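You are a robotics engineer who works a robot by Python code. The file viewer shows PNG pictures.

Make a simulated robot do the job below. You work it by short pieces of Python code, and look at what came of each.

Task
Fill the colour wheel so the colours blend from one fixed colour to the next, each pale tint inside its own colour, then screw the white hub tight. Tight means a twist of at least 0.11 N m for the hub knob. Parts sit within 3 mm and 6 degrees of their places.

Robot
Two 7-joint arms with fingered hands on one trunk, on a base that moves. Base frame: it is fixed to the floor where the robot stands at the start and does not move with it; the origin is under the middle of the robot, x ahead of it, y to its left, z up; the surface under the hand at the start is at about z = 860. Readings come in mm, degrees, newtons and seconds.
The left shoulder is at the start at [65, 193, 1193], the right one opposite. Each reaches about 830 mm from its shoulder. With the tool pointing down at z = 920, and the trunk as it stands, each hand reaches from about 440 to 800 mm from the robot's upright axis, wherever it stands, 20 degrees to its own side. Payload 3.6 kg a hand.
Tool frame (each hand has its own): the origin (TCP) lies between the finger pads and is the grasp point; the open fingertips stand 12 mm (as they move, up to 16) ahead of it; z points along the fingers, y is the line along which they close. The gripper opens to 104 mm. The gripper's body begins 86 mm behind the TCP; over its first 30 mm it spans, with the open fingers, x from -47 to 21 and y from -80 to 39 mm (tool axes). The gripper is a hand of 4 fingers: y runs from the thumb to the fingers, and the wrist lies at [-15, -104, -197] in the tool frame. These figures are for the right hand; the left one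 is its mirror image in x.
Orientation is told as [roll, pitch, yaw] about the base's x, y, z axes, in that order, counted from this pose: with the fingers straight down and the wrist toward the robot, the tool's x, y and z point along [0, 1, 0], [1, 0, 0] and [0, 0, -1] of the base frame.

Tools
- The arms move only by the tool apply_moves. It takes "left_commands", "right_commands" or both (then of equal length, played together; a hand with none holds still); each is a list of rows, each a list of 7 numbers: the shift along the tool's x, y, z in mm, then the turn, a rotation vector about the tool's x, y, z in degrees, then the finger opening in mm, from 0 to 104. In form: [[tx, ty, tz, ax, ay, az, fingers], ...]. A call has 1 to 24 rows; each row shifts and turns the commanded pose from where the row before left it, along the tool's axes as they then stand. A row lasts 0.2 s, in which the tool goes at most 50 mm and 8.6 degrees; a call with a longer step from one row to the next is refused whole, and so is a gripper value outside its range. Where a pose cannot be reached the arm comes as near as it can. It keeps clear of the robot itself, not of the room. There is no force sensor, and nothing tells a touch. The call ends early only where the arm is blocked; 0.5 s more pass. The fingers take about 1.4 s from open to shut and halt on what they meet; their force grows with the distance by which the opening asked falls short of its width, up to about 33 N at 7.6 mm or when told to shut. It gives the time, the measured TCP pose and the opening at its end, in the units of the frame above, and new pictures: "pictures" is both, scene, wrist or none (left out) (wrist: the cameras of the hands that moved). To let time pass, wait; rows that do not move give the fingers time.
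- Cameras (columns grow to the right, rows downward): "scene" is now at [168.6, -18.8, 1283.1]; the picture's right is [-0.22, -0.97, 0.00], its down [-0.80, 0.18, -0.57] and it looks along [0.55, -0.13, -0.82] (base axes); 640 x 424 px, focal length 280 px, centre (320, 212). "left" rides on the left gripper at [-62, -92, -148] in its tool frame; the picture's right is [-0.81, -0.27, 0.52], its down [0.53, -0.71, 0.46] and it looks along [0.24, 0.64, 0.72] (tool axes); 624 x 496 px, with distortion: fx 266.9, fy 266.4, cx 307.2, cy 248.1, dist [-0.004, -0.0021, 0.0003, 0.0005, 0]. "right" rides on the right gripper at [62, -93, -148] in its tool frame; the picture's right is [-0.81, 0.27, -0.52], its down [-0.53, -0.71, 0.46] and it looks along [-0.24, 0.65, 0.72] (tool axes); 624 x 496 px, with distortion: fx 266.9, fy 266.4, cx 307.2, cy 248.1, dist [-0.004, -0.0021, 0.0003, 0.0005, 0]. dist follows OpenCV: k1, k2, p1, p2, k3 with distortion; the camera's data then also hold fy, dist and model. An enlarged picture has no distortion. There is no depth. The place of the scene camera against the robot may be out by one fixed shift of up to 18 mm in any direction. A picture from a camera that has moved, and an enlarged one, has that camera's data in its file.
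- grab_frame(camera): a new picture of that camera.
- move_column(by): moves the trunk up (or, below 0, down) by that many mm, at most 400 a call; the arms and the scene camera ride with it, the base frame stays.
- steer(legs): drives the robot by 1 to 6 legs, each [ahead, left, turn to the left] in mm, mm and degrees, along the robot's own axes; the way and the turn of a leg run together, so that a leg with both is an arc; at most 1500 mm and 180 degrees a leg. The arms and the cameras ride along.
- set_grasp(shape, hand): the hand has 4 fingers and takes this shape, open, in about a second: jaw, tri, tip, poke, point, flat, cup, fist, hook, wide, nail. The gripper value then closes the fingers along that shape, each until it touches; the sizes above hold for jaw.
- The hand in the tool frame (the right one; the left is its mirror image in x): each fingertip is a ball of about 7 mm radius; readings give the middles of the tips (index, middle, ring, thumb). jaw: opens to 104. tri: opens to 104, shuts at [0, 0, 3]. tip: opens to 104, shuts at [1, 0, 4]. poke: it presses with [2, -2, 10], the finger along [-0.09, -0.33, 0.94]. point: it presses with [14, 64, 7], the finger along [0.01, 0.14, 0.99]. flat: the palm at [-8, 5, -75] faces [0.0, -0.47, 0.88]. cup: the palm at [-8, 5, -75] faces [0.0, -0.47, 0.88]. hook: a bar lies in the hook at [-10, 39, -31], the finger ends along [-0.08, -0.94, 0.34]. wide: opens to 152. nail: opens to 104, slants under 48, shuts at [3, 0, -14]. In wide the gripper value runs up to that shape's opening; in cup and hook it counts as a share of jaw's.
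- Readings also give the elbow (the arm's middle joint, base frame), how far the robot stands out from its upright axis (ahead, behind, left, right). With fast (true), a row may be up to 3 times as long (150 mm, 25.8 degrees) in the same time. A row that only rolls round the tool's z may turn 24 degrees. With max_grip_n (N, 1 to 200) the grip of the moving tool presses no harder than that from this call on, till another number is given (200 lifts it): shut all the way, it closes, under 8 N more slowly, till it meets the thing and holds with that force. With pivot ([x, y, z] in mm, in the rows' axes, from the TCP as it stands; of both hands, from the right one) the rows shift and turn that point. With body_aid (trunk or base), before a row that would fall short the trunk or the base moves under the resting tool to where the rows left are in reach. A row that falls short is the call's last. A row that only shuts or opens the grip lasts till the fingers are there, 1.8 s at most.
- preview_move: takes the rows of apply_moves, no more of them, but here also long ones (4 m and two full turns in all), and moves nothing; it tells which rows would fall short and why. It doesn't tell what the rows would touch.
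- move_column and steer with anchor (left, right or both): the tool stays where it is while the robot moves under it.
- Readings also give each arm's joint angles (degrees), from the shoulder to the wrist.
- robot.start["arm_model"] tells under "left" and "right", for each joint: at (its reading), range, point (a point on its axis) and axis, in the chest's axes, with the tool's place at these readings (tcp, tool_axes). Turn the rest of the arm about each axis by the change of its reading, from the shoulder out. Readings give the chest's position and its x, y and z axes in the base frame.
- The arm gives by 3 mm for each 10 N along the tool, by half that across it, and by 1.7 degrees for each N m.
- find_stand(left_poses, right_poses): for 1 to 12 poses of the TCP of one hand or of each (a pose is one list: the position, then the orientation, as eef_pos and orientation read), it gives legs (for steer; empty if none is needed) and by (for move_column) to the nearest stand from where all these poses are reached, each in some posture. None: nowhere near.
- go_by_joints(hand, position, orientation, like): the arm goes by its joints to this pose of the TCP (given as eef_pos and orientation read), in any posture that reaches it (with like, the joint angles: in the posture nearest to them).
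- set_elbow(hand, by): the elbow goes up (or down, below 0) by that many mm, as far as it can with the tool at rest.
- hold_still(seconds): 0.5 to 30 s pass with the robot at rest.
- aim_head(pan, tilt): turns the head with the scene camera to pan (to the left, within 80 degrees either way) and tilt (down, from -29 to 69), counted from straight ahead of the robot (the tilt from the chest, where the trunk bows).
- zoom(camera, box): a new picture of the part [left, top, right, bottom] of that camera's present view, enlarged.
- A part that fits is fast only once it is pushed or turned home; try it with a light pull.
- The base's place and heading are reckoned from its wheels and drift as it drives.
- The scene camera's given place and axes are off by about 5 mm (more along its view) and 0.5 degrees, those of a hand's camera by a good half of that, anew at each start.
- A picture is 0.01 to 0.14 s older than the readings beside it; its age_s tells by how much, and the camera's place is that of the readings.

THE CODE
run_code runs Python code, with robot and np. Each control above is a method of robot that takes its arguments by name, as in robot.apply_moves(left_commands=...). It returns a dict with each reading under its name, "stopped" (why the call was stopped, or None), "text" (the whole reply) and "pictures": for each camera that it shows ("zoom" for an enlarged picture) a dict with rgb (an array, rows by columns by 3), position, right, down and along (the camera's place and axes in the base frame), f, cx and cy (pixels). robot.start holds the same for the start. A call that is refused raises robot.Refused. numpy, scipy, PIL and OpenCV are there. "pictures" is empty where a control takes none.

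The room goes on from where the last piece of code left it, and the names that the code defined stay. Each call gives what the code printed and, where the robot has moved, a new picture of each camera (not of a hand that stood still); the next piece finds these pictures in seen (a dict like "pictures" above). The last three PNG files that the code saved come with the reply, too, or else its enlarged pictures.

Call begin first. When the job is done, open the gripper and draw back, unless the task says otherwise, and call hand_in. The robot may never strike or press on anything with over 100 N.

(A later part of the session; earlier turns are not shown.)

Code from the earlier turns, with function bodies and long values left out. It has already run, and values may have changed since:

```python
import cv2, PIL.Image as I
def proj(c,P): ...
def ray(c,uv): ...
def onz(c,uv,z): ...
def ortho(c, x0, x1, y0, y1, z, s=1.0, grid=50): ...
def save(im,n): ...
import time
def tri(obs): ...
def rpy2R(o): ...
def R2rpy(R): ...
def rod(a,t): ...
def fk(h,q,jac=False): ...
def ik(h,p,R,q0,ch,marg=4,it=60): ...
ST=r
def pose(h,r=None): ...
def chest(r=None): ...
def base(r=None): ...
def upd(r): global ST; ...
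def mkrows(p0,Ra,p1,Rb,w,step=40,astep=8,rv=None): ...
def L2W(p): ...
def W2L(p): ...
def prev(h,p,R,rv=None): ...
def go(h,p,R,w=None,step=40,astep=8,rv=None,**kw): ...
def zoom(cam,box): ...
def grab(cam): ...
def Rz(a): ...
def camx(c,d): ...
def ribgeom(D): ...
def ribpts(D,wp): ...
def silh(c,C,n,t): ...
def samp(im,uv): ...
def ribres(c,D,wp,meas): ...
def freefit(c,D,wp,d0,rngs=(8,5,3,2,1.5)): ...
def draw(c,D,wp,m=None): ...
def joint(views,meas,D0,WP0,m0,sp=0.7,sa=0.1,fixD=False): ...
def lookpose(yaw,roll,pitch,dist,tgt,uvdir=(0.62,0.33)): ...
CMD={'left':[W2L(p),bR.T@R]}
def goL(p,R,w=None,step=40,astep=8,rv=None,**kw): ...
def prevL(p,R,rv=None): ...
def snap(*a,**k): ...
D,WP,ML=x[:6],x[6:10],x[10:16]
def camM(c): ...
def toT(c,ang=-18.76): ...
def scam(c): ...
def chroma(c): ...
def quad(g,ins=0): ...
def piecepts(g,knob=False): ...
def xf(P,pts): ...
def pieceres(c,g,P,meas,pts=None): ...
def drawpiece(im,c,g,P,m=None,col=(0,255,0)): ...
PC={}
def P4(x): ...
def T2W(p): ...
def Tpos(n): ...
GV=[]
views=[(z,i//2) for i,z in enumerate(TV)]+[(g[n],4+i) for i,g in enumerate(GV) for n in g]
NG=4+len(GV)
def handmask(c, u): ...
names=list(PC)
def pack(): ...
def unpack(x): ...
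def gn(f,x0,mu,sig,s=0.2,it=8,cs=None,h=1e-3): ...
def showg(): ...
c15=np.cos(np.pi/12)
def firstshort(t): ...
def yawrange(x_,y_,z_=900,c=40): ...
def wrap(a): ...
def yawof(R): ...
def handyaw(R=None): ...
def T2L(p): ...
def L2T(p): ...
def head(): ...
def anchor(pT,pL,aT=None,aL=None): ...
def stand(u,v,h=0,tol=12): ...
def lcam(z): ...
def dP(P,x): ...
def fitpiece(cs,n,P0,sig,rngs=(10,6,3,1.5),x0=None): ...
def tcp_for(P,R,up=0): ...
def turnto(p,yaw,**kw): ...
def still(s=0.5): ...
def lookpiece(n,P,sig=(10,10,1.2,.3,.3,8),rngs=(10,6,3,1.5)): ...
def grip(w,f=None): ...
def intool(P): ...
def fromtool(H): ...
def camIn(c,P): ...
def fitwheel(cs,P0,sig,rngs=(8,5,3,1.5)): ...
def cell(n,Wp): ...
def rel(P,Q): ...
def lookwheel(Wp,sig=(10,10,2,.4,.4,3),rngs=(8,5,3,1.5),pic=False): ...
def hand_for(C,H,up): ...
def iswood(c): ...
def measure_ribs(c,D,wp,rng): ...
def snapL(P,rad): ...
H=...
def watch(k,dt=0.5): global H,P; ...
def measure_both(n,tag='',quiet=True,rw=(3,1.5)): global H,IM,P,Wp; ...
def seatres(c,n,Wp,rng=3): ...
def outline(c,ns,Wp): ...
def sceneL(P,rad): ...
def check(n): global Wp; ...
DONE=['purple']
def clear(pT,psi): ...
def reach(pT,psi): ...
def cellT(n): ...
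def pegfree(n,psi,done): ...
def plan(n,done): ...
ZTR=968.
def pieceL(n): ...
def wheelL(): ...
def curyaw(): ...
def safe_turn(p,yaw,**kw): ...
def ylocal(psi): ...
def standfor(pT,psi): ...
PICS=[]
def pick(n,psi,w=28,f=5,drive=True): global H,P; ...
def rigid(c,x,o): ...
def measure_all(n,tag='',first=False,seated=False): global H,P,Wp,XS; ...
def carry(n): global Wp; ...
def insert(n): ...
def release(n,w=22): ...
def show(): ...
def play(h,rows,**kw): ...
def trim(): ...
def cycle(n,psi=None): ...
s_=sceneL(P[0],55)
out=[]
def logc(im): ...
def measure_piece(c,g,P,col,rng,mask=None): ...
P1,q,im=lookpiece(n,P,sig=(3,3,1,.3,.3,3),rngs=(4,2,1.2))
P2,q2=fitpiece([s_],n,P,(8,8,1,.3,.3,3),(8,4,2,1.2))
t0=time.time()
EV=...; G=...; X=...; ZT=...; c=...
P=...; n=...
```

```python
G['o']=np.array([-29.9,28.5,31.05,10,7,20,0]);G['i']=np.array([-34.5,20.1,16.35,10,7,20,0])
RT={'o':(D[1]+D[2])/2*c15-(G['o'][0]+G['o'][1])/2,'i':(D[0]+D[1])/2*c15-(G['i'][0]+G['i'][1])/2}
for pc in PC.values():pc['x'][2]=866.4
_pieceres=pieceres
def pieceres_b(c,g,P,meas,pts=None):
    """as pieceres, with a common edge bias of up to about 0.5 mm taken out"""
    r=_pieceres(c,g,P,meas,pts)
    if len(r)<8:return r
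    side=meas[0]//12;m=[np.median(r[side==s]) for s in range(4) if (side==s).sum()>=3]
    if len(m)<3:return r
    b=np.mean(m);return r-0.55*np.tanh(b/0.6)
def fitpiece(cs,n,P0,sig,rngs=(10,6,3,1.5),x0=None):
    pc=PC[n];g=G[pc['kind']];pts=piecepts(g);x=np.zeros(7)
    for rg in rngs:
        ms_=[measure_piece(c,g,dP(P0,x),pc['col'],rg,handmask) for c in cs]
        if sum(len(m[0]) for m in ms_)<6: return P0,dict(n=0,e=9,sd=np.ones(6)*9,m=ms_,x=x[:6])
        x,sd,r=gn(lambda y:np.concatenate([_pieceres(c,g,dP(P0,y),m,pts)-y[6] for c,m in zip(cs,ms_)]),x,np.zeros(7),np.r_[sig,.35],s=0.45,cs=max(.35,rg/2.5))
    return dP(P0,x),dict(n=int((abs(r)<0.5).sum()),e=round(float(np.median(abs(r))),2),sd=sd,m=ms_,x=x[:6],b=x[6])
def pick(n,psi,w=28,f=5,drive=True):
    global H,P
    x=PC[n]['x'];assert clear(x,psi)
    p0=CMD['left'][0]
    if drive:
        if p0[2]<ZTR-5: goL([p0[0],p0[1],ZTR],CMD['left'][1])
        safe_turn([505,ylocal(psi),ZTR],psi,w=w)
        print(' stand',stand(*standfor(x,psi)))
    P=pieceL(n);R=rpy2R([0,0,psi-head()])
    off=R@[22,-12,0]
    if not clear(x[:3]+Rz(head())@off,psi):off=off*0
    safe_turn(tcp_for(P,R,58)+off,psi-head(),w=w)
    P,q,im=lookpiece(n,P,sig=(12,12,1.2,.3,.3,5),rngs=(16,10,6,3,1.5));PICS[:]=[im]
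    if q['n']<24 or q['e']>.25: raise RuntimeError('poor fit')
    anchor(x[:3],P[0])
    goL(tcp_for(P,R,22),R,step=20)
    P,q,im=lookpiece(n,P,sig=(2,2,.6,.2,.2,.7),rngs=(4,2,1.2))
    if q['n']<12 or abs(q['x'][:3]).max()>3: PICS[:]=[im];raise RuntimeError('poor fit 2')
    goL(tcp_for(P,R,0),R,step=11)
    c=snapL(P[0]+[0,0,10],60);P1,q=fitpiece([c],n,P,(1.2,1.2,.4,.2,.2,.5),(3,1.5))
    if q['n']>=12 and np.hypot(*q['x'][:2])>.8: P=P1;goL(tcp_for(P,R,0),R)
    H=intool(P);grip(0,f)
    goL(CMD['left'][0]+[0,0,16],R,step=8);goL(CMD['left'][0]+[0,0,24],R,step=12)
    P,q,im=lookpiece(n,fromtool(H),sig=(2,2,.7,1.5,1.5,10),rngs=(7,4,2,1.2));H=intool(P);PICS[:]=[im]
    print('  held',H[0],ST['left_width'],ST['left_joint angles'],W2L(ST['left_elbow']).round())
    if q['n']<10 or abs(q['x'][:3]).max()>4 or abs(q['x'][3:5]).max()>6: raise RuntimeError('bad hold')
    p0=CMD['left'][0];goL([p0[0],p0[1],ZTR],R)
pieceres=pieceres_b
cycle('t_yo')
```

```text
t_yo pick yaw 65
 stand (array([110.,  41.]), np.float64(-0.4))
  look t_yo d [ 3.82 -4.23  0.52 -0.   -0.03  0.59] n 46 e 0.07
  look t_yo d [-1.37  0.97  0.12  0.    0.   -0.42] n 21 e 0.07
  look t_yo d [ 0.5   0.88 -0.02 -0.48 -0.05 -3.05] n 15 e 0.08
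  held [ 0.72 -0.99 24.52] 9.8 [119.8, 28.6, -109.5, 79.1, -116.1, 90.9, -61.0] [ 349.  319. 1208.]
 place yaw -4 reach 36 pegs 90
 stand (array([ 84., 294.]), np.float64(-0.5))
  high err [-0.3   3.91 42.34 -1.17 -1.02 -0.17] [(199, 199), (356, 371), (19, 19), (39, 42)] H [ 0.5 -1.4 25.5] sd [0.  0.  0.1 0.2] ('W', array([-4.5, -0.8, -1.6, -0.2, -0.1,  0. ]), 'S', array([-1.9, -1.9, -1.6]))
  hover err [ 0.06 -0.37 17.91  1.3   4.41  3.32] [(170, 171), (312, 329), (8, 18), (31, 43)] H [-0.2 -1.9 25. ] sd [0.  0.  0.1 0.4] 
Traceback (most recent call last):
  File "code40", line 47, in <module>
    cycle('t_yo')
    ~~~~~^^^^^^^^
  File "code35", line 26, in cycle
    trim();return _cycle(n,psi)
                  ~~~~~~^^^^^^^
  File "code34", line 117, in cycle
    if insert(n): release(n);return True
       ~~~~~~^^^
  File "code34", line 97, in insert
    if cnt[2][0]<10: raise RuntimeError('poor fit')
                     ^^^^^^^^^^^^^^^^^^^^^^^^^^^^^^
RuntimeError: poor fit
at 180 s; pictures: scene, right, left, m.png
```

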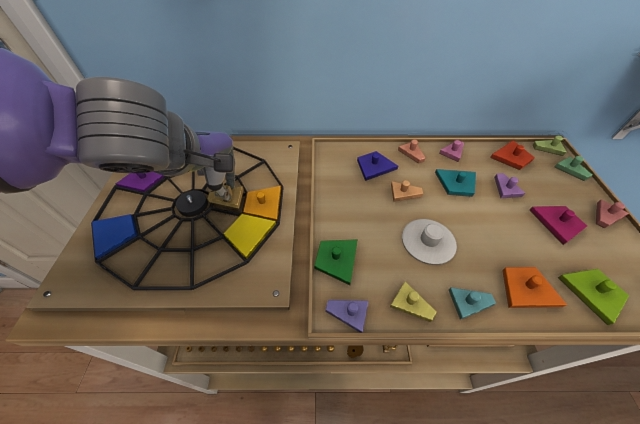

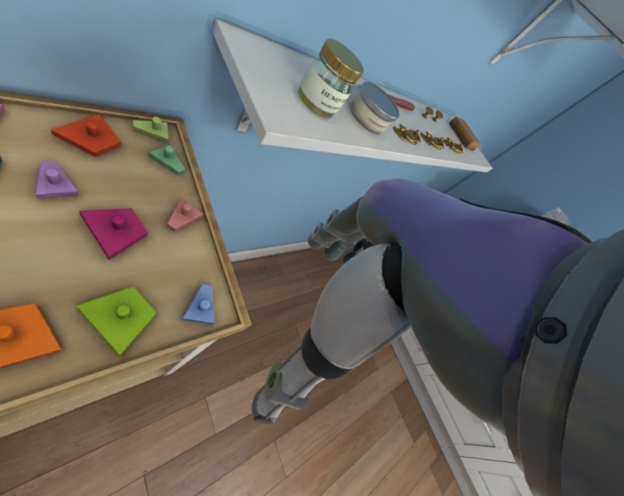

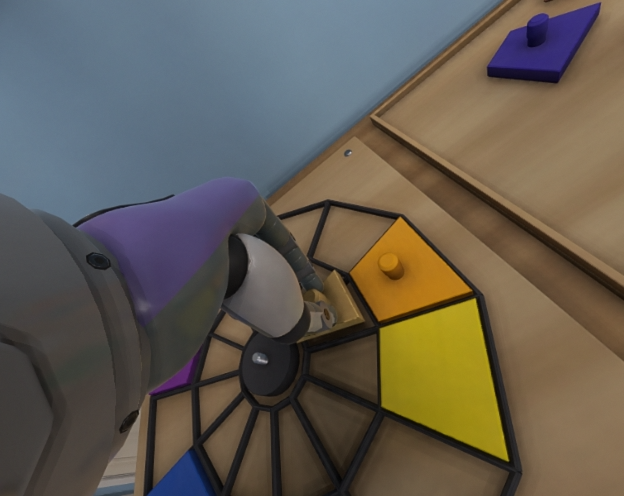

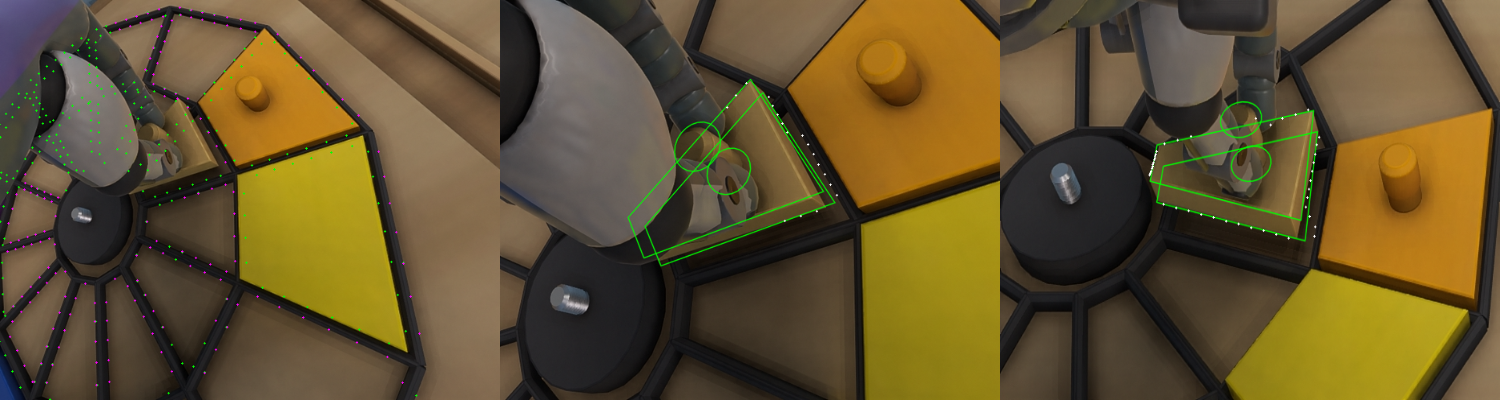

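```python
def measure_piece(c,g,P,col,rng,mask=None):
    C,n,t=xf(P,piecepts(g));u,N,sc,j=silh(c,C,n,t)
    H,Wd=c['rgb'].shape[:2];im=c['rgb'].astype(np.float32)
    s=np.linspace(-1,1,81);L=np.clip(rng*sc,2,80)+4
    ok=(u[:,0]>8)&(u[:,0]<Wd-8)&(u[:,1]>8)&(u[:,1]<H-8)
    u=np.clip(u,-2000,2000);Tn=np.stack([-N[:,1],N[:,0]],1)
    b0=u[:,None]+N[:,None]*(s[None]*L[:,None])[...,None]
    pr=np.mean([samp(im,b0+Tn[:,None]*k) for k in (-3,-1.5,0,1.5,3)],0)
    if mask is not None: ok&=~mask(c,u)
    LC=logc(pr);ref=logc(col);tol=0.16+0.45*np.linalg.norm(ref-[.2,.3])
    ins=samp(im,np.clip(proj(c,C[:,1]-4*n),-2000,2000)[None])[0]
    good=ok&(np.linalg.norm(logc(ins)-ref,axis=1)<tol*.8)&(ins.sum(1)>30)
    lum0=np.median(ins[good].sum(1)) if good.sum()>=5 else 0
    pale=tol<0.42
    dc=np.linalg.norm(LC-ref,axis=2);LU=pr.sum(2)+15
    idx=[];M=[]
    for i in np.where(ok)[0]:
        d=max(1,int(round(2.5/(L[i]/40))))
        da,db=dc[i,:-2*d],dc[i,2*d:];st=np.linalg.norm(LC[i,:-2*d]-LC[i,2*d:],axis=1)
        la,lb=LU[i,:-2*d],LU[i,2*d:];ll=abs(np.log(la/lb))
        gate=((da<0.7*db)|((ll>.45)&(db>da)&(lb<.45*lum0)&pale))&(da<tol)&(la>45)&(lb>25)&(la>(.48 if pale else .25)*lum0)
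        sc_=(st+db-da+.35*ll)*gate
        k=sc_.argmax()
        if sc_[k]<0.13:continue
        F=pr[i] if ll[k]>.2 else LC[i]
        seg=F[k:k+2*d+1]@(F[k+2*d]-F[k]);mid=(seg[0]+seg[-1])/2;m=max(1,np.argmax(seg>=mid))
        x=k+m-1+(mid-seg[m-1])/(seg[m]-seg[m-1]+1e-9)
        v=u[i]+N[i]*(x/40-1)*L[i]
        if mask is not None and mask(c,v[None])[0]:continue
        idx.append(i);M.append(v)
    return np.array(idx,int),np.array(M).reshape(-1,2)
for nn in names[:15]:
    pc=PC[nn];r_=[]
    for z,gi in views:
        cc=toT(camx(z,ML+EV[gi]));m=measure_piece(cc,G[pc['kind']],P4(pc['x']),pc['col'],4,handmask)
        r_+=list(_pieceres(cc,G[pc['kind']],P4(pc['x']),m))
    if r_:print(nn,len(r_),np.percentile(r_,[10,50,90]),end='; ')
print()
n='t_yo'
for _ in range(2):e,cnt=measure_all(n,'hover')
show()
```

```text
t_yo 48 [-1.05  0.58  1.47]; indigo 198 [-0.26 -0.06  0.2 ]; t_ro 70 [-0.51 -0.06  0.42]; t_mag 164 [-0.54  0.1   0.58]; redor 116 [-0.35 -0.06  0.27]; t_lime 79 [-0.96 -0.17  0.82]; t_green 120 [-0.23  0.12  0.66]; purple 183 [-0.21 -0.04  0.17]; t_or 369 [-0.16  0.15  0.48]; teal 386 [-0.18 -0.03  0.31]; t_purple 152 [-0.59  0.07  0.52]; t_red 147 [-0.21  0.22  0.68]; magenta 178 [-0.09 -0.01  0.51]; amber 149 [-0.48 -0.01  0.3 ]; green 101 [-0.26 -0.14  0.04]; 
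  hover err [-0.67  0.15 17.63 -0.   -0.54 -0.66] [(170, 171), (315, 329), (19, 19), (40, 44)] H [ 0.6 -1.5 25.3] sd [0.  0.  0.1 0.3] 
  hover err [-0.66  0.22 17.57 -0.21 -0.98 -0.87] [(167, 168), (316, 328), (19, 19), (41, 44)] H [ 0.5 -1.4 25.3] sd [0.  0.  0.1 0.2]
at 180 s; pictures: m.png
```

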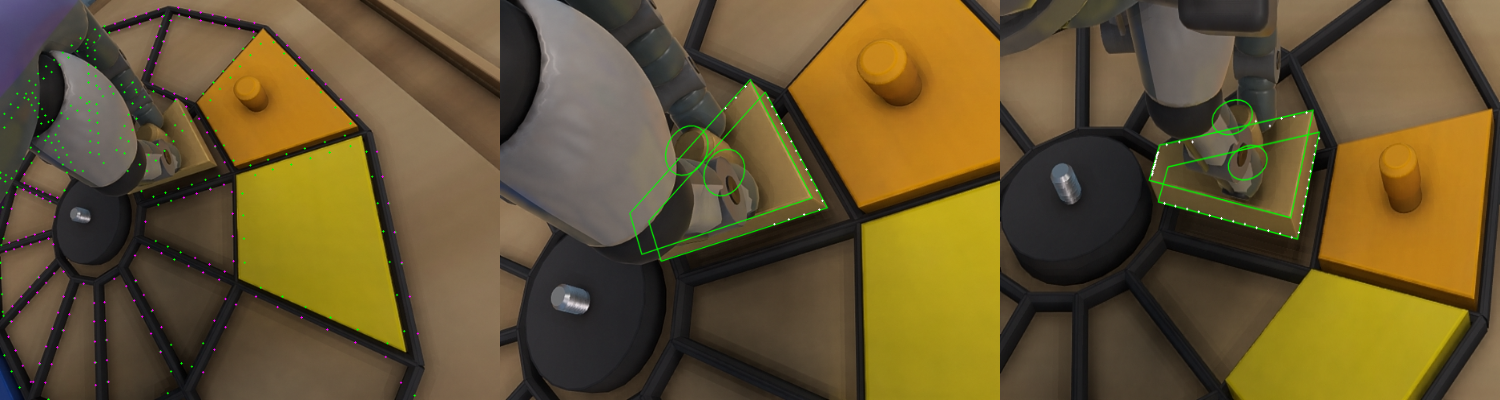

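```python
def finish(n):
    try:
        if insert(n): release(n);return True
        print('NOT SEATED');return False
    finally: show()
finish('t_yo')
```

```text
hover err [-0.98  0.06 16.34  0.44  0.22 -1.67] [(165, 167), (316, 329), (18, 18), (42, 45)] H [ 1.1 -0.8 25.4] sd [0.  0.  0.1 0.2] 
  down err [-0.09  0.06  0.39  0.29  0.29  0.14] [(144, 145), (292, 299), (2, 3), (17, 19)] H [ 2.3  0.  25.2] sd [0.1 0.  0.1 1.1] 
  seat t_yo hand {2: (-1.1, -1.7)} 210 scene {2: (-1.5, -1.4), 3: (-0.9, -0.8)} 371 [0.49 1.89 1.56]
at 185 s; pictures: scene, left, m.png
```

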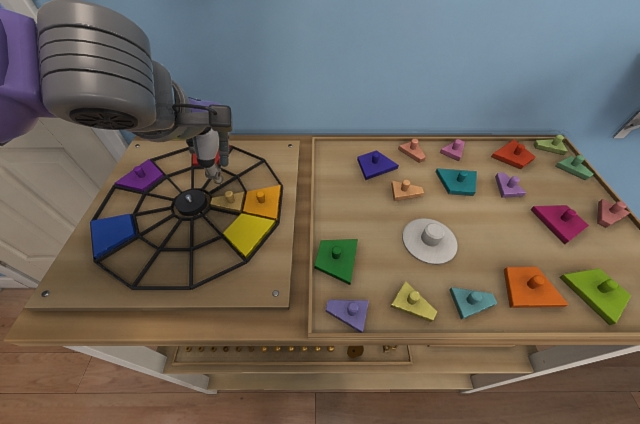

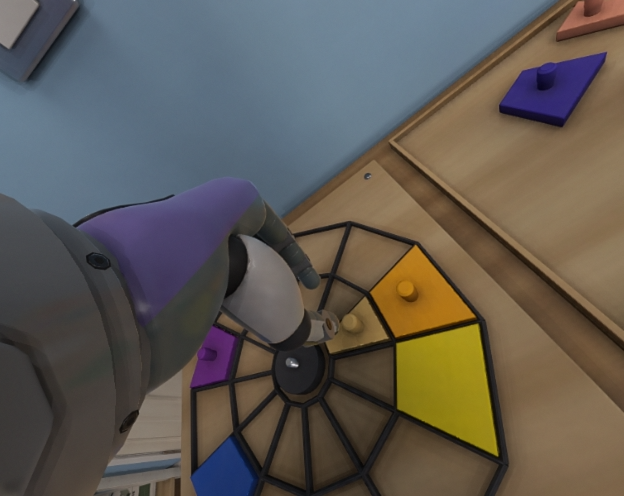

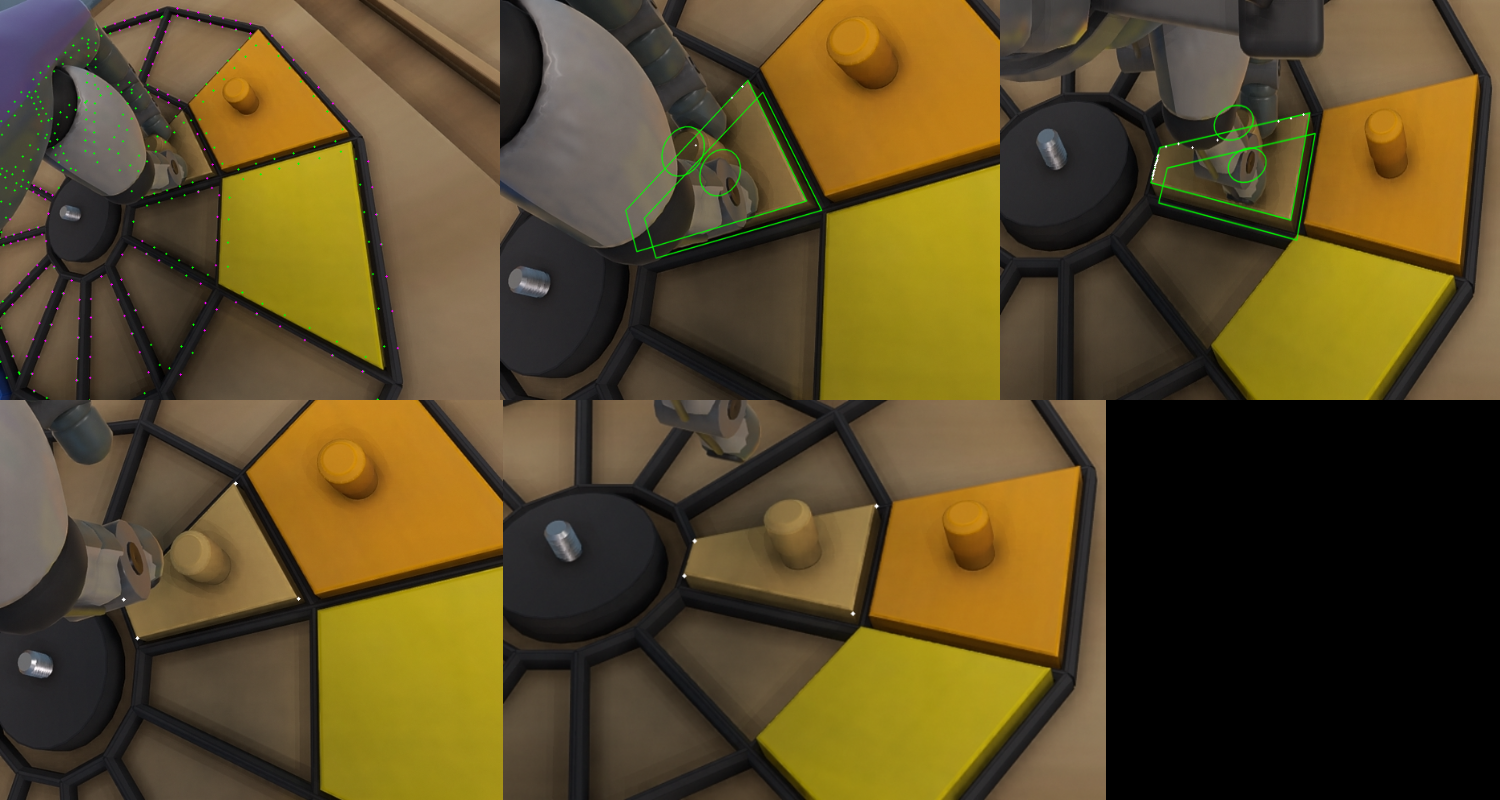

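```python
for n in PC:
    if n not in DONE: print(n,plan(n,DONE),end='; ')
print()
cycle('t_purple')
```

```text
indigo (-115, (36, 90, -25, 13, 90)); t_ro (-55, (50, 55, 0, 27, 90)); t_mag (-110, None); redor (-66, (50, 65, -1, 26, 90)); t_lime (-51, None); t_green (151, (24, -25, 126, 5, 90)); t_or (-147, (28, 125, -22, 16, 37)); teal (156, (38, -15, 141, 19, 90)); t_purple (-125, (48, 115, -10, 28, 90)); t_red (48, (51, -15, 33, 25, 90)); magenta (-76, (47, 135, 59, 25, 90)); green (-77, (50, 100, 23, 60, 90)); t_indigo (-164, (38, 140, -24, 16, 90)); t_yellow (-173, None); t_teal (56, (50, -5, 51, 35, 90)); orange (119, (47, -15, 104, 25, 90)); lime (96, (48, -15, 81, 25, 90)); t_blue (-33, (51, 60, 27, 67, 90)); 
 trim [-1.89  0.4   0.5   0.22  0.1  -0.03]
t_purple pick yaw 115
 stand (array([ 107., -279.]), np.float64(-0.7))
  look t_purple d [ 4.24  3.8  -0.46  0.02  0.01  0.28] n 48 e 0.03
  look t_purple d [-1.16  0.85  0.04  0.   -0.   -0.  ] n 35 e 0.03
  look t_purple d [0. 0. 0. 0. 0. 0.] n 0 e 9
  held [ 0.8 -2.  24.5] 0.2 [125.6, 24.5, -118.4, 78.7, -85.2, 103.9, -14.7] [ 355.  299. 1228.]
Traceback (most recent call last):
  File "code43", line 4, in <module>
    cycle('t_purple')
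    ~~~~~^^^^^^^^^^^^
  File "code35", line 26, in cycle
    trim();return _cycle(n,psi)
                  ~~~~~~^^^^^^^
  File "code34", line 116, in cycle
    pick(n,psi);carry(n)
    ~~~~^^^^^^^
  File "code40", line 44, in pick
    if q['n']<10 or abs(q['x'][:3]).max()>4 or abs(q['x'][3:5]).max()>6: raise RuntimeError('bad hold')
                                                                         ^^^^^^^^^^^^^^^^^^^^^^^^^^^^^^
RuntimeError: bad hold
at 200 s; pictures: scene, right, left, m.png
```

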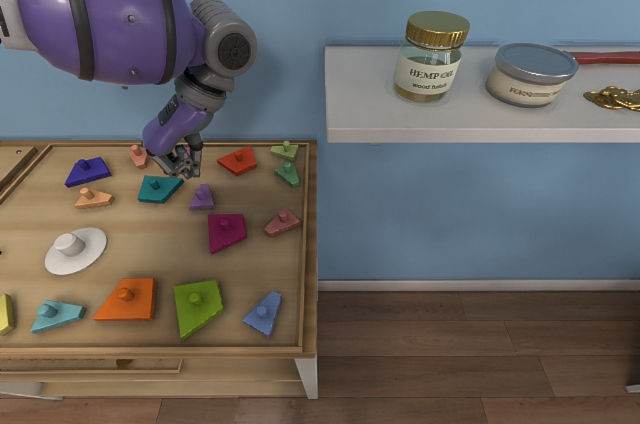

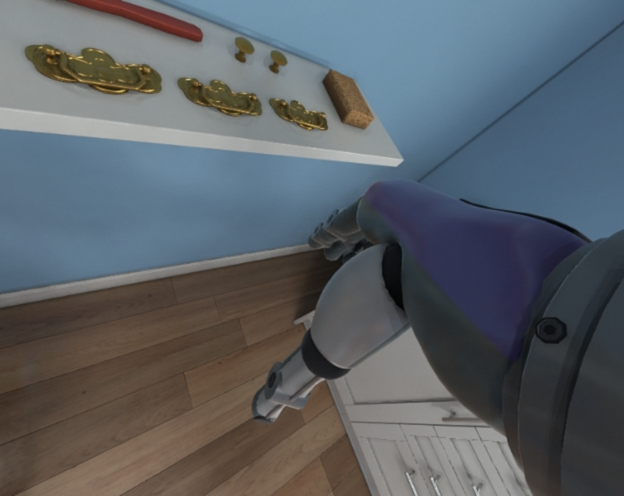

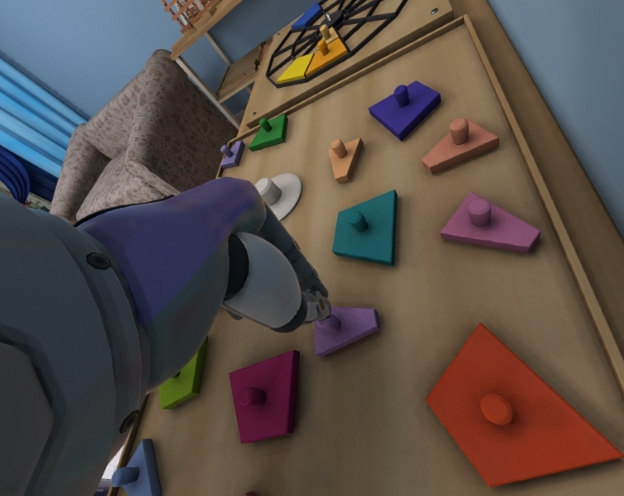

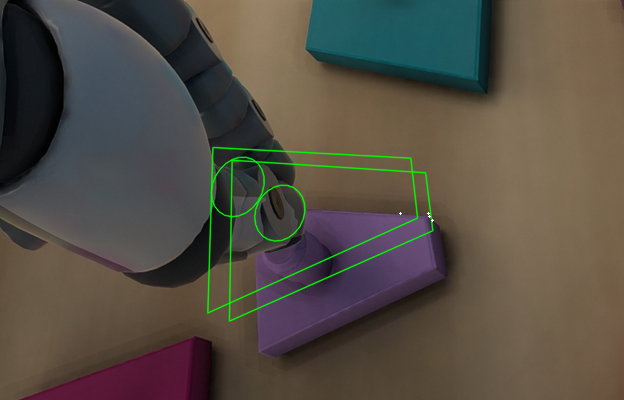

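```python
n='t_purple';psi=115
grip(28);print(ST['left_width'],ST['clock']);still();print(ST['left_width'])
P=pieceL(n);R=rpy2R([0,0,psi-head()])
P,q,im=lookpiece(n,P,sig=(12,12,1.2,.3,.3,5),rngs=(10,6,3,1.5))
goL(tcp_for(P,R,22),R,step=20)
P,q,im=lookpiece(n,P,sig=(2,2,.6,.2,.2,.7),rngs=(4,2,1.2))
goL(tcp_for(P,R,0),R,step=11)
P,q,im1=lookpiece(n,P,sig=(1.2,1.2,.4,.2,.2,.5),rngs=(3,1.5))
print(ST['clock'],ST['left_width'],intool(P)[0],W2L(ST['left_eef_pos']))
H=intool(P);grip(0,5);print(ST['clock'],ST['left_width'],ST['left_fingertips'])
for i in range(3):
    still();print(ST['clock'],ST['left_width'],ST['left_fingertips'])
P,q,im2=lookpiece(n,P,sig=(2,2,.7,1.5,1.5,10),rngs=(7,4,2,1.2))
save(np.hstack([im1,im2]),'m.png')
```

```text
26.2 201.3
26.2
  look t_purple d [-10.8   -3.3   -0.05   0.01  -0.01   2.41] n 36 e 0.02
  look t_purple d [-0.61  0.13 -0.05 -0.   -0.01 -0.02] n 36 e 0.03
  look t_purple d [ 0.37  1.06  0.02 -0.    0.   -0.01] n 26 e 0.03
203.6 26.2 [ 0.01 -1.2  24.48] [512.7  209.34 891.5 ]
205.1 6.6 [[-1.0, 9.8, 4.8], [8.1, -3.9, -52.3], [24.5, -6.4, -59.5], [-0.3, -14.7, 3.7]]
205.6 6.2 [[-1.0, 9.8, 4.8], [8.9, -3.1, -54.7], [24.8, -6.2, -63.4], [-0.3, -14.7, 3.7]]
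206.1 6.2 [[-1.0, 9.8, 4.8], [7.8, -3.8, -56.5], [25.9, -4.9, -64.3], [-0.3, -14.7, 3.7]]
206.6 6.2 [[-1.0, 9.8, 4.8], [7.8, -3.8, -56.5], [25.9, -4.9, -64.3], [-0.3, -14.7, 3.7]]
  look t_purple d [-0.79 -1.8  -0.04 -0.02 -0.09 -5.63] n 24 e 0.02
at 207 s; pictures: scene, left, m.png
```

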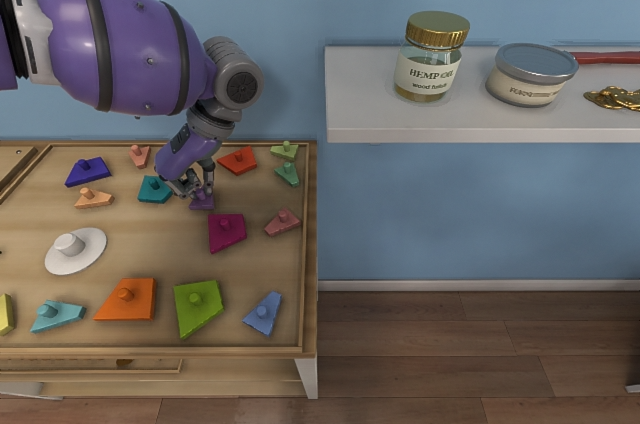

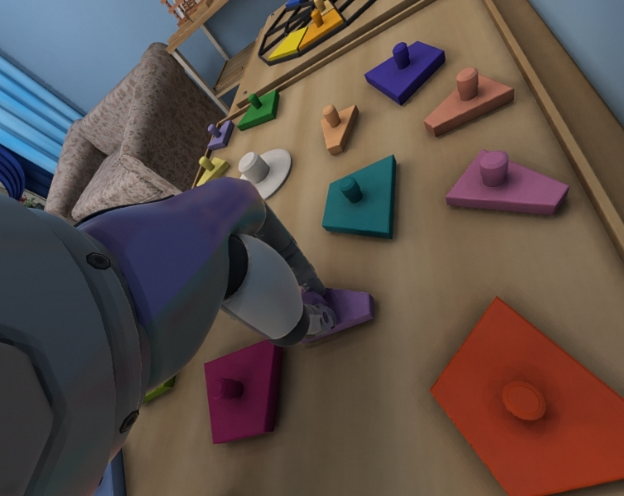

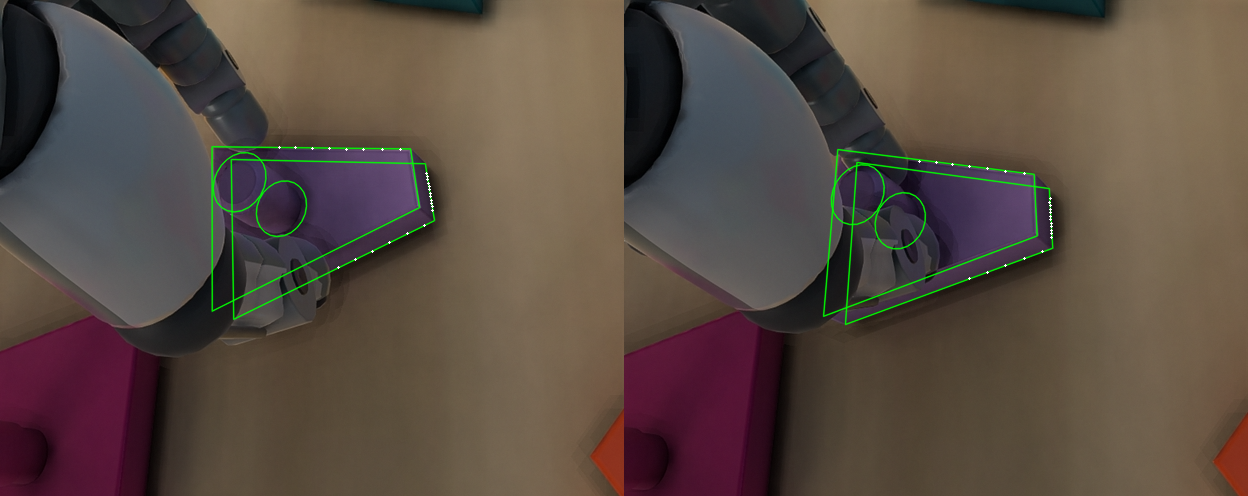

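```python
H=intool(P);print('H now',H[0])
grip(26);R=CMD['left'][1]
goL(CMD['left'][0]+[0,0,25],R,step=8);goL(CMD['left'][0]+[0,0,45],R)
def tipview():
    z=snap('left',box=[250,220,380,350]);c=lcam(z);p,R=CMD['left'];im=c['rgb'].copy()
    for t in ST['left_fingertips']:
        w=p+R@np.array(t);uv=proj(c,w)-.5;rr=7*c['f']/((w-c['position'])@c['along'])
        cv2.circle(im,(int(uv[0]),int(uv[1])),int(rr),(0,255,0),1)
    return im[:496]
ims=[tipview()]
upd(robot.set_grasp(shape='tri',hand='left'));grip(28);still();print(ST['left_width'],ST['left_fingertips']);ims.append(tipview())
grip(12);still();print(ST['left_width'],ST['left_fingertips']);ims.append(tipview())
grip(28);still()
save(np.hstack(ims),'m.png')
```

```text
H now [ 1.5  -2.49 24.52]
29.9 [[-8.6, 21.3, 4.0], [9.3, 21.1, 3.6], [25.7, -6.8, -54.6], [0.0, -21.7, 3.0]]
12.7 [[-9.7, 13.0, 4.5], [8.5, 13.2, 4.1], [25.2, -6.8, -54.6], [-0.5, -12.5, 2.8]]
at 217 s; pictures: scene, left, m.png
```

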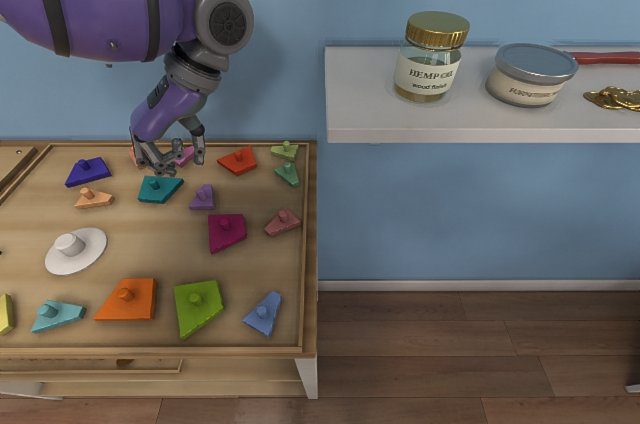

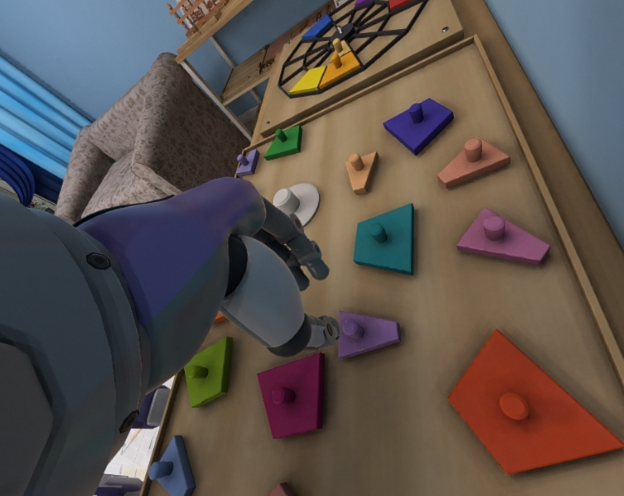

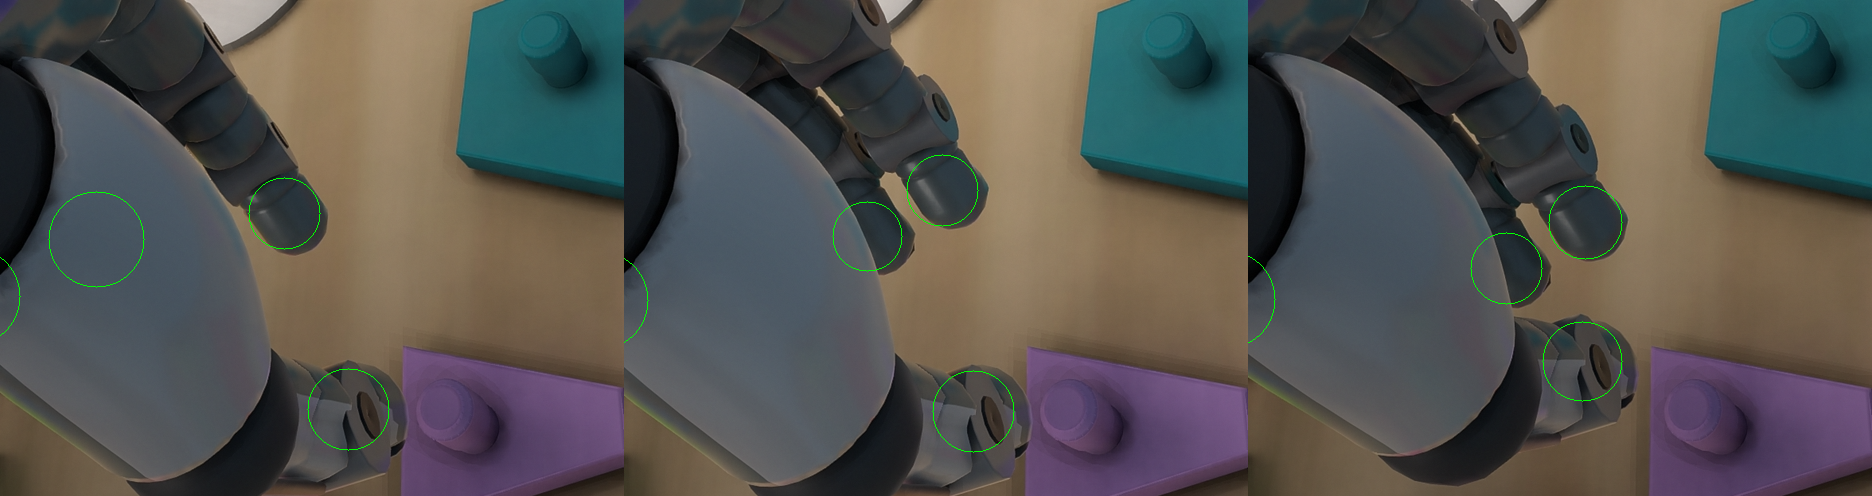

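```python
HM=np.array([[0,170],[252,172],[300,210],[331,266],[328,279],[312,284],[308,310],[336,312],[345,335],[335,352],[298,360],[280,362],[215,325],[150,395],[110,496],[0,496]],np.float32)
GO=np.array([-0.5,0.5,3.5])
P,q,im=lookpiece(n,P,sig=(6,6,1.2,.3,.3,8),rngs=(10,6,3,1.5))
goL(tcp_for(P,R,22),R,step=20)
P,q,im=lookpiece(n,P,sig=(2,2,.6,.2,.2,.7),rngs=(4,2,1.2))
goL(tcp_for(P,R,0),R,step=11)
P,q,im1=lookpiece(n,P,sig=(1.2,1.2,.4,.2,.2,.5),rngs=(3,1.5))
H=intool(P);print(H[0]);grip(0,5);print(ST['clock'],ST['left_width'],ST['left_fingertips'])
still();P0_=P
P,q,im2=lookpiece(n,P,sig=(2,2,.7,1.5,1.5,10),rngs=(7,4,2,1.2));H=intool(P)
goL(CMD['left'][0]+[0,0,5],R)
def watch(k,dt=0.7):
    global H,P
    for i in range(k):
        still(dt)
        c=snapL(fromtool(H)[0]+[0,0,10],60);P,q=fitpiece([c],n,fromtool(H),(2,2,.7,1,1,10),(6,3,1.5));H=intool(P)
        print(ST['clock'],rel(P,P0_),H[0],q['n'],ST['left_width'],ST['left_fingertips'][0],ST['left_fingertips'][1],ST['left_fingertips'][3])
    return drawpiece(c['rgb'].copy(),c,G[PC[n]['kind']],P,q['m'][0])[:496]
im3=watch(14,1.0)
save(np.hstack([im1,im2,im3]),'m.png')
```

```text
look t_purple d [-0.95 -0.61 -0.14  0.02  0.   -0.47] n 41 e 0.02
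  look t_purple d [-0.23 -0.41 -0.11 -0.01 -0.01 -0.15] n 36 e 0.04
  look t_purple d [ 0.56  0.31 -0.02  0.    0.    0.02] n 27 e 0.02
[-1.13  0.54 24.52]
220.9 4.9 [[-8.7, 6.1, 3.9], [7.8, 11.1, 4.0], [25.6, -7.3, -60.1], [-0.2, -12.5, 3.9]]
  look t_purple d [-1.82 -1.96 -0.02 -0.15 -0.26  1.38] n 22 e 0.07
222.8 [1.91 2.15 4.96 0.27 0.27 0.92] [ 1.49 -0.66 24.56] 22 4.2 [-8.9, 4.7, 4.4] [7.8, 11.1, 4.0] [-0.2, -12.5, 3.9]
223.8 [1.66 1.92 4.94 0.37 0.28 3.09] [ 1.16 -0.55 24.58] 23 4.1 [-9.3, 5.8, 3.9] [7.8, 11.1, 4.0] [-1.6, -12.6, 3.1]
224.8 [1.73 1.98 4.92 0.47 0.29 2.43] [ 1.25 -0.58 24.6 ] 23 4.1 [-9.3, 5.8, 3.9] [7.8, 11.1, 4.0] [0.0, -12.1, 2.7]
225.8 [1.78 1.94 4.9  0.56 0.29 2.11] [ 1.28 -0.52 24.62] 23 4.1 [-9.3, 5.8, 3.9] [7.8, 11.1, 4.0] [0.0, -12.1, 2.7]
226.8 [1.77 2.12 4.87 0.68 0.31 2.56] [ 1.34 -0.69 24.65] 22 4.1 [-9.3, 5.8, 3.9] [7.8, 11.1, 4.0] [0.0, -12.1, 2.7]
227.8 [1.77 2.01 4.86 0.8  0.32 2.3 ] [ 1.3  -0.58 24.66] 23 4.1 [-9.3, 5.8, 3.9] [7.8, 11.1, 4.0] [0.0, -12.1, 2.7]
228.8 [1.76 2.1  4.83 0.92 0.34 2.53] [ 1.33 -0.68 24.69] 23 4.1 [-9.3, 5.8, 3.9] [7.8, 11.1, 4.0] [0.0, -12.1, 2.7]
229.8 [1.76 2.33 4.79 1.07 0.37 3.1 ] [ 1.42 -0.89 24.73] 23 4.1 [-9.3, 5.8, 3.9] [7.8, 11.1, 4.0] [0.0, -12.1, 2.7]
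230.8 [1.78 2.03 4.78 1.18 0.37 2.28] [ 1.32 -0.6  24.74] 23 4.1 [-9.3, 5.8, 3.9] [7.8, 11.1, 4.0] [0.0, -12.1, 2.7]
231.8 [1.88 1.75 4.78 1.27 0.36 1.06] [ 1.3  -0.31 24.74] 23 4.3 [-8.7, 4.8, 3.7] [7.8, 11.1, 4.0] [0.0, -12.1, 2.7]
232.8 [2.05 2.43 4.75 1.36 0.45 3.08] [ 1.72 -0.86 24.77] 23 4.6 [-8.7, 5.9, 4.3] [8.9, 10.9, 4.9] [0.0, -12.1, 2.7]
233.8 [2.05 2.47 4.74 1.47 0.51 3.14] [ 1.75 -0.9  24.78] 23 4.9 [-8.7, 5.9, 4.3] [8.9, 10.9, 4.9] [0.0, -12.1, 2.7]
234.8 [2.05 2.42 4.74 1.56 0.55 2.99] [ 1.73 -0.85 24.78] 23 4.9 [-8.7, 5.9, 4.3] [8.9, 10.9, 4.9] [0.0, -12.1, 2.7]
235.8 [2.04 2.5  4.73 1.67 0.6  3.16] [ 1.75 -0.93 24.79] 23 4.9 [-8.7, 5.9, 4.3] [8.9, 10.9, 4.9] [0.0, -12.1, 2.7]
at 236 s; pictures: scene, left, m.png
```

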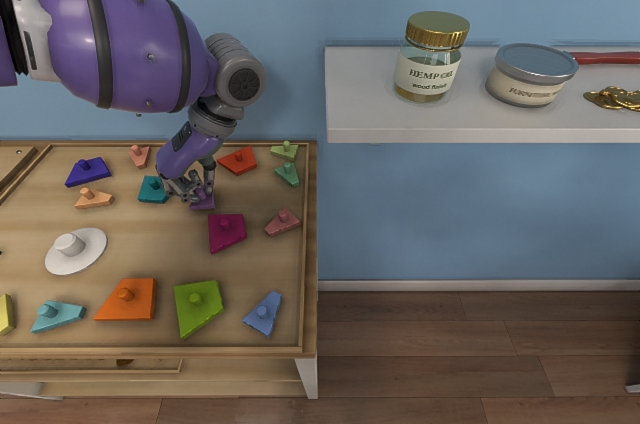

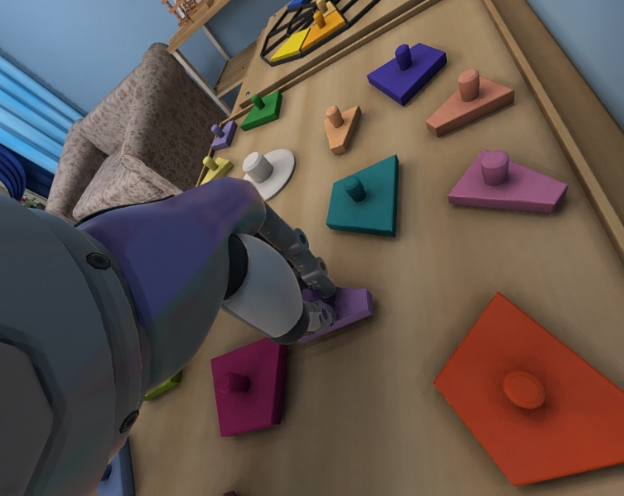

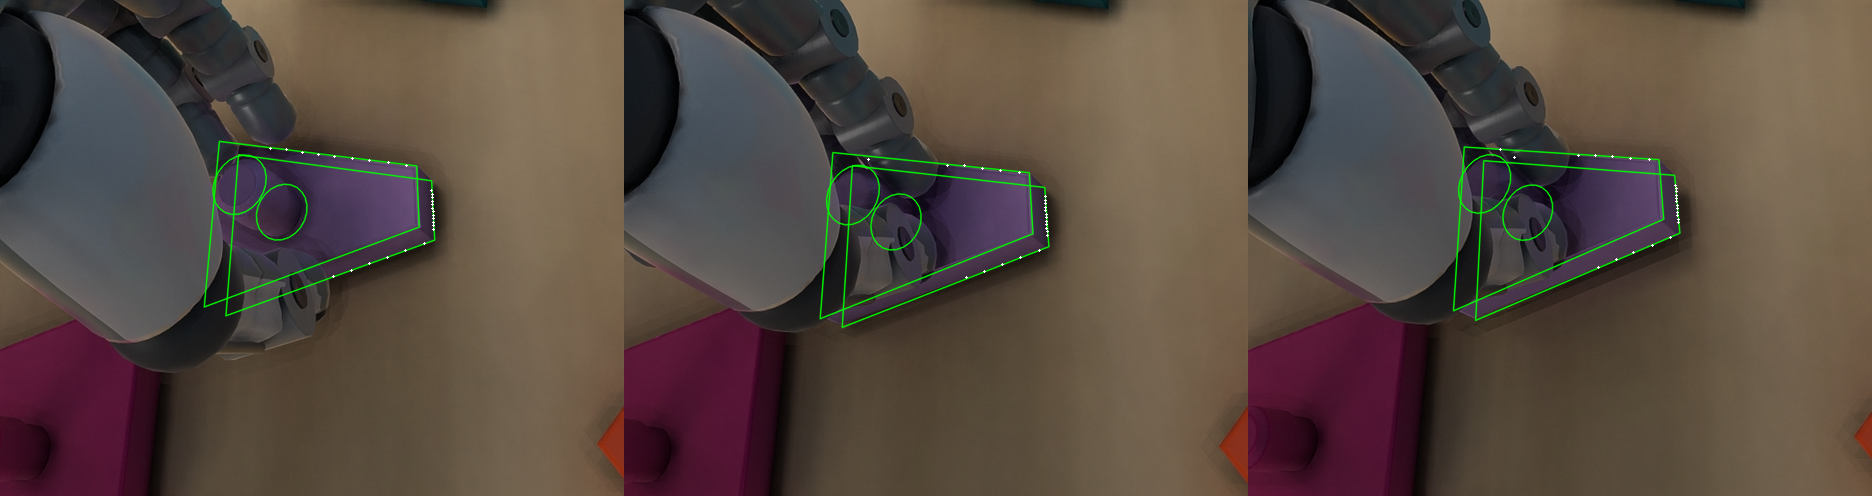

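```python
GO=np.array([0.3,0.0,3.5])
def pegclear(pT,psi,others):
    m=30
    for (a,b,r_) in ((19,-10,7.5),(19,8,7.5),(-19,-1,10)):
        q=np.array(pT[:2])+Rz(psi)[:2,:2]@[a,b]
        for o in others:m=min(m,np.linalg.norm(q-o[:2])-7-r_)
    return m
def pegfree(n,psi,done): return pegclear(cellT(n),psi,[cellT(o) for o in done if o!=n])
def plan(n,done,x=None):
    x=PC[n]['x'] if x is None else x;dl=wrap(30*PC[n]['k']-x[3]);best=None
    for d in (dl,dl+360,dl-360):
        for p1 in range(-40,165,5):
            p2=p1+d;m=min(reach(x,p1),reach(cellT(n),p2))
            if m<0 or not clear(x,p1) or not clear(cellT(n),p2):continue
            pf=pegfree(n,p2,done)
            if pf<3.5:continue
            s=min(m,25)+min(pf,10)*2-abs(p1-25)*.03-abs(p2-25)*.06
            if best is None or s>best[0]:best=(round(s),p1,round(p2),round(m),round(pf))
    return round(dl),best
def pick(n,psi,w=28,f=5,drive=True):
    global H,P
    x=PC[n]['x'];assert clear(x,psi)
    p0=CMD['left'][0]
    if drive:
        if p0[2]<ZTR-5: goL([p0[0],p0[1],ZTR],CMD['left'][1])
        safe_turn([505,ylocal(psi),ZTR],psi,w=w)
        print(' stand',stand(*standfor(x,psi)))
    P=pieceL(n);R=rpy2R([0,0,psi-head()])
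    off=R@[22,-12,0]
    if not clear(x[:3]+Rz(head())@off,psi):off=off*0
    safe_turn(tcp_for(P,R,58)+off,psi-head(),w=w)
    P,q,im=lookpiece(n,P,sig=(12,12,1.2,.3,.3,5),rngs=(16,10,6,3,1.5));PICS[:]=[im]
    if q['n']<24 or q['e']>.25: raise RuntimeError('poor fit')
    anchor(x[:3],P[0])
    goL(tcp_for(P,R,22),R,step=20)
    P,q,im=lookpiece(n,P,sig=(2,2,.6,.2,.2,.7),rngs=(4,2,1.2))
    if q['n']<12 or abs(q['x'][:3]).max()>3: PICS[:]=[im];raise RuntimeError('poor fit 2')
    goL(tcp_for(P,R,0),R,step=11)
    c=snapL(P[0]+[0,0,10],60);P1,q=fitpiece([c],n,P,(1.2,1.2,.4,.2,.2,.5),(3,1.5))
    if q['n']>=12 and np.hypot(*q['x'][:2])>1.0: P=P1;goL(tcp_for(P,R,0),R)
    H=intool(P);grip(0,f);still()
    if not 2<ST['left_width']<12: raise RuntimeError('width %s'%ST['left_width'])
    goL(CMD['left'][0]+[0,0,16],R,step=6);goL(CMD['left'][0]+[0,0,24],R,step=12)
    P,q,im=lookpiece(n,fromtool(H),sig=(2,2,.7,1.5,1.5,10),rngs=(7,4,2,1.2));H=intool(P);PICS[:]=[im]
    print('  held',H[0],ST['left_width'],ST['left_fingertips'][:2],ST['left_joint angles'],W2L(ST['left_elbow']).round())
    if q['n']<9 or abs(q['x'][:3]).max()>4 or abs(q['x'][3:5]).max()>6 or ST['left_width']<2: raise RuntimeError('bad hold')
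    p0=CMD['left'][0];goL([p0[0],p0[1],ZTR],R)
p0=CMD['left'][0];goL([p0[0],p0[1],ZTR],R,step=15)
carry(n);finish(n)
```

```text
place yaw -9 reach 29 pegs 29
 stand (array([108., 445.]), np.float64(-1.6))
  high err [ 2.99  0.89 43.86  0.69 -0.42  0.49] [(276, 283), (380, 380), (22, 23), (34, 39)] H [ 1.7 -1.5 23.9] sd [0.  0.  0.1 0.4] ('W', array([-2. , -2.6, -1.4,  0.4, -0. , -0. ]), 'S', array([-4.2,  0.5, -2.1]))
  hover err [ 1.05  1.06 17.11  0.12 -0.97  0.63] [(249, 254), (361, 363), (21, 23), (30, 38)] H [ 1.9 -1.6 24.3] sd [0.  0.  0.1 0.4] 
  hover err [ 0.6  -0.31 12.82 -0.68  0.39 -0.84] [(246, 250), (364, 368), (22, 23), (32, 38)] H [ 1.5 -1.5 23.7] sd [0.  0.  0.1 0.4] 
  down err [-0.07  0.25  1.9   0.38  1.43  2.96] [(238, 240), (361, 363), (3, 6), (7, 13)] H [ 2.3 -2.1 23.4] sd [0.  0.  0.1 0.6] 
NOT SEATED
at 252 s; pictures: scene, right, left, m.png
```

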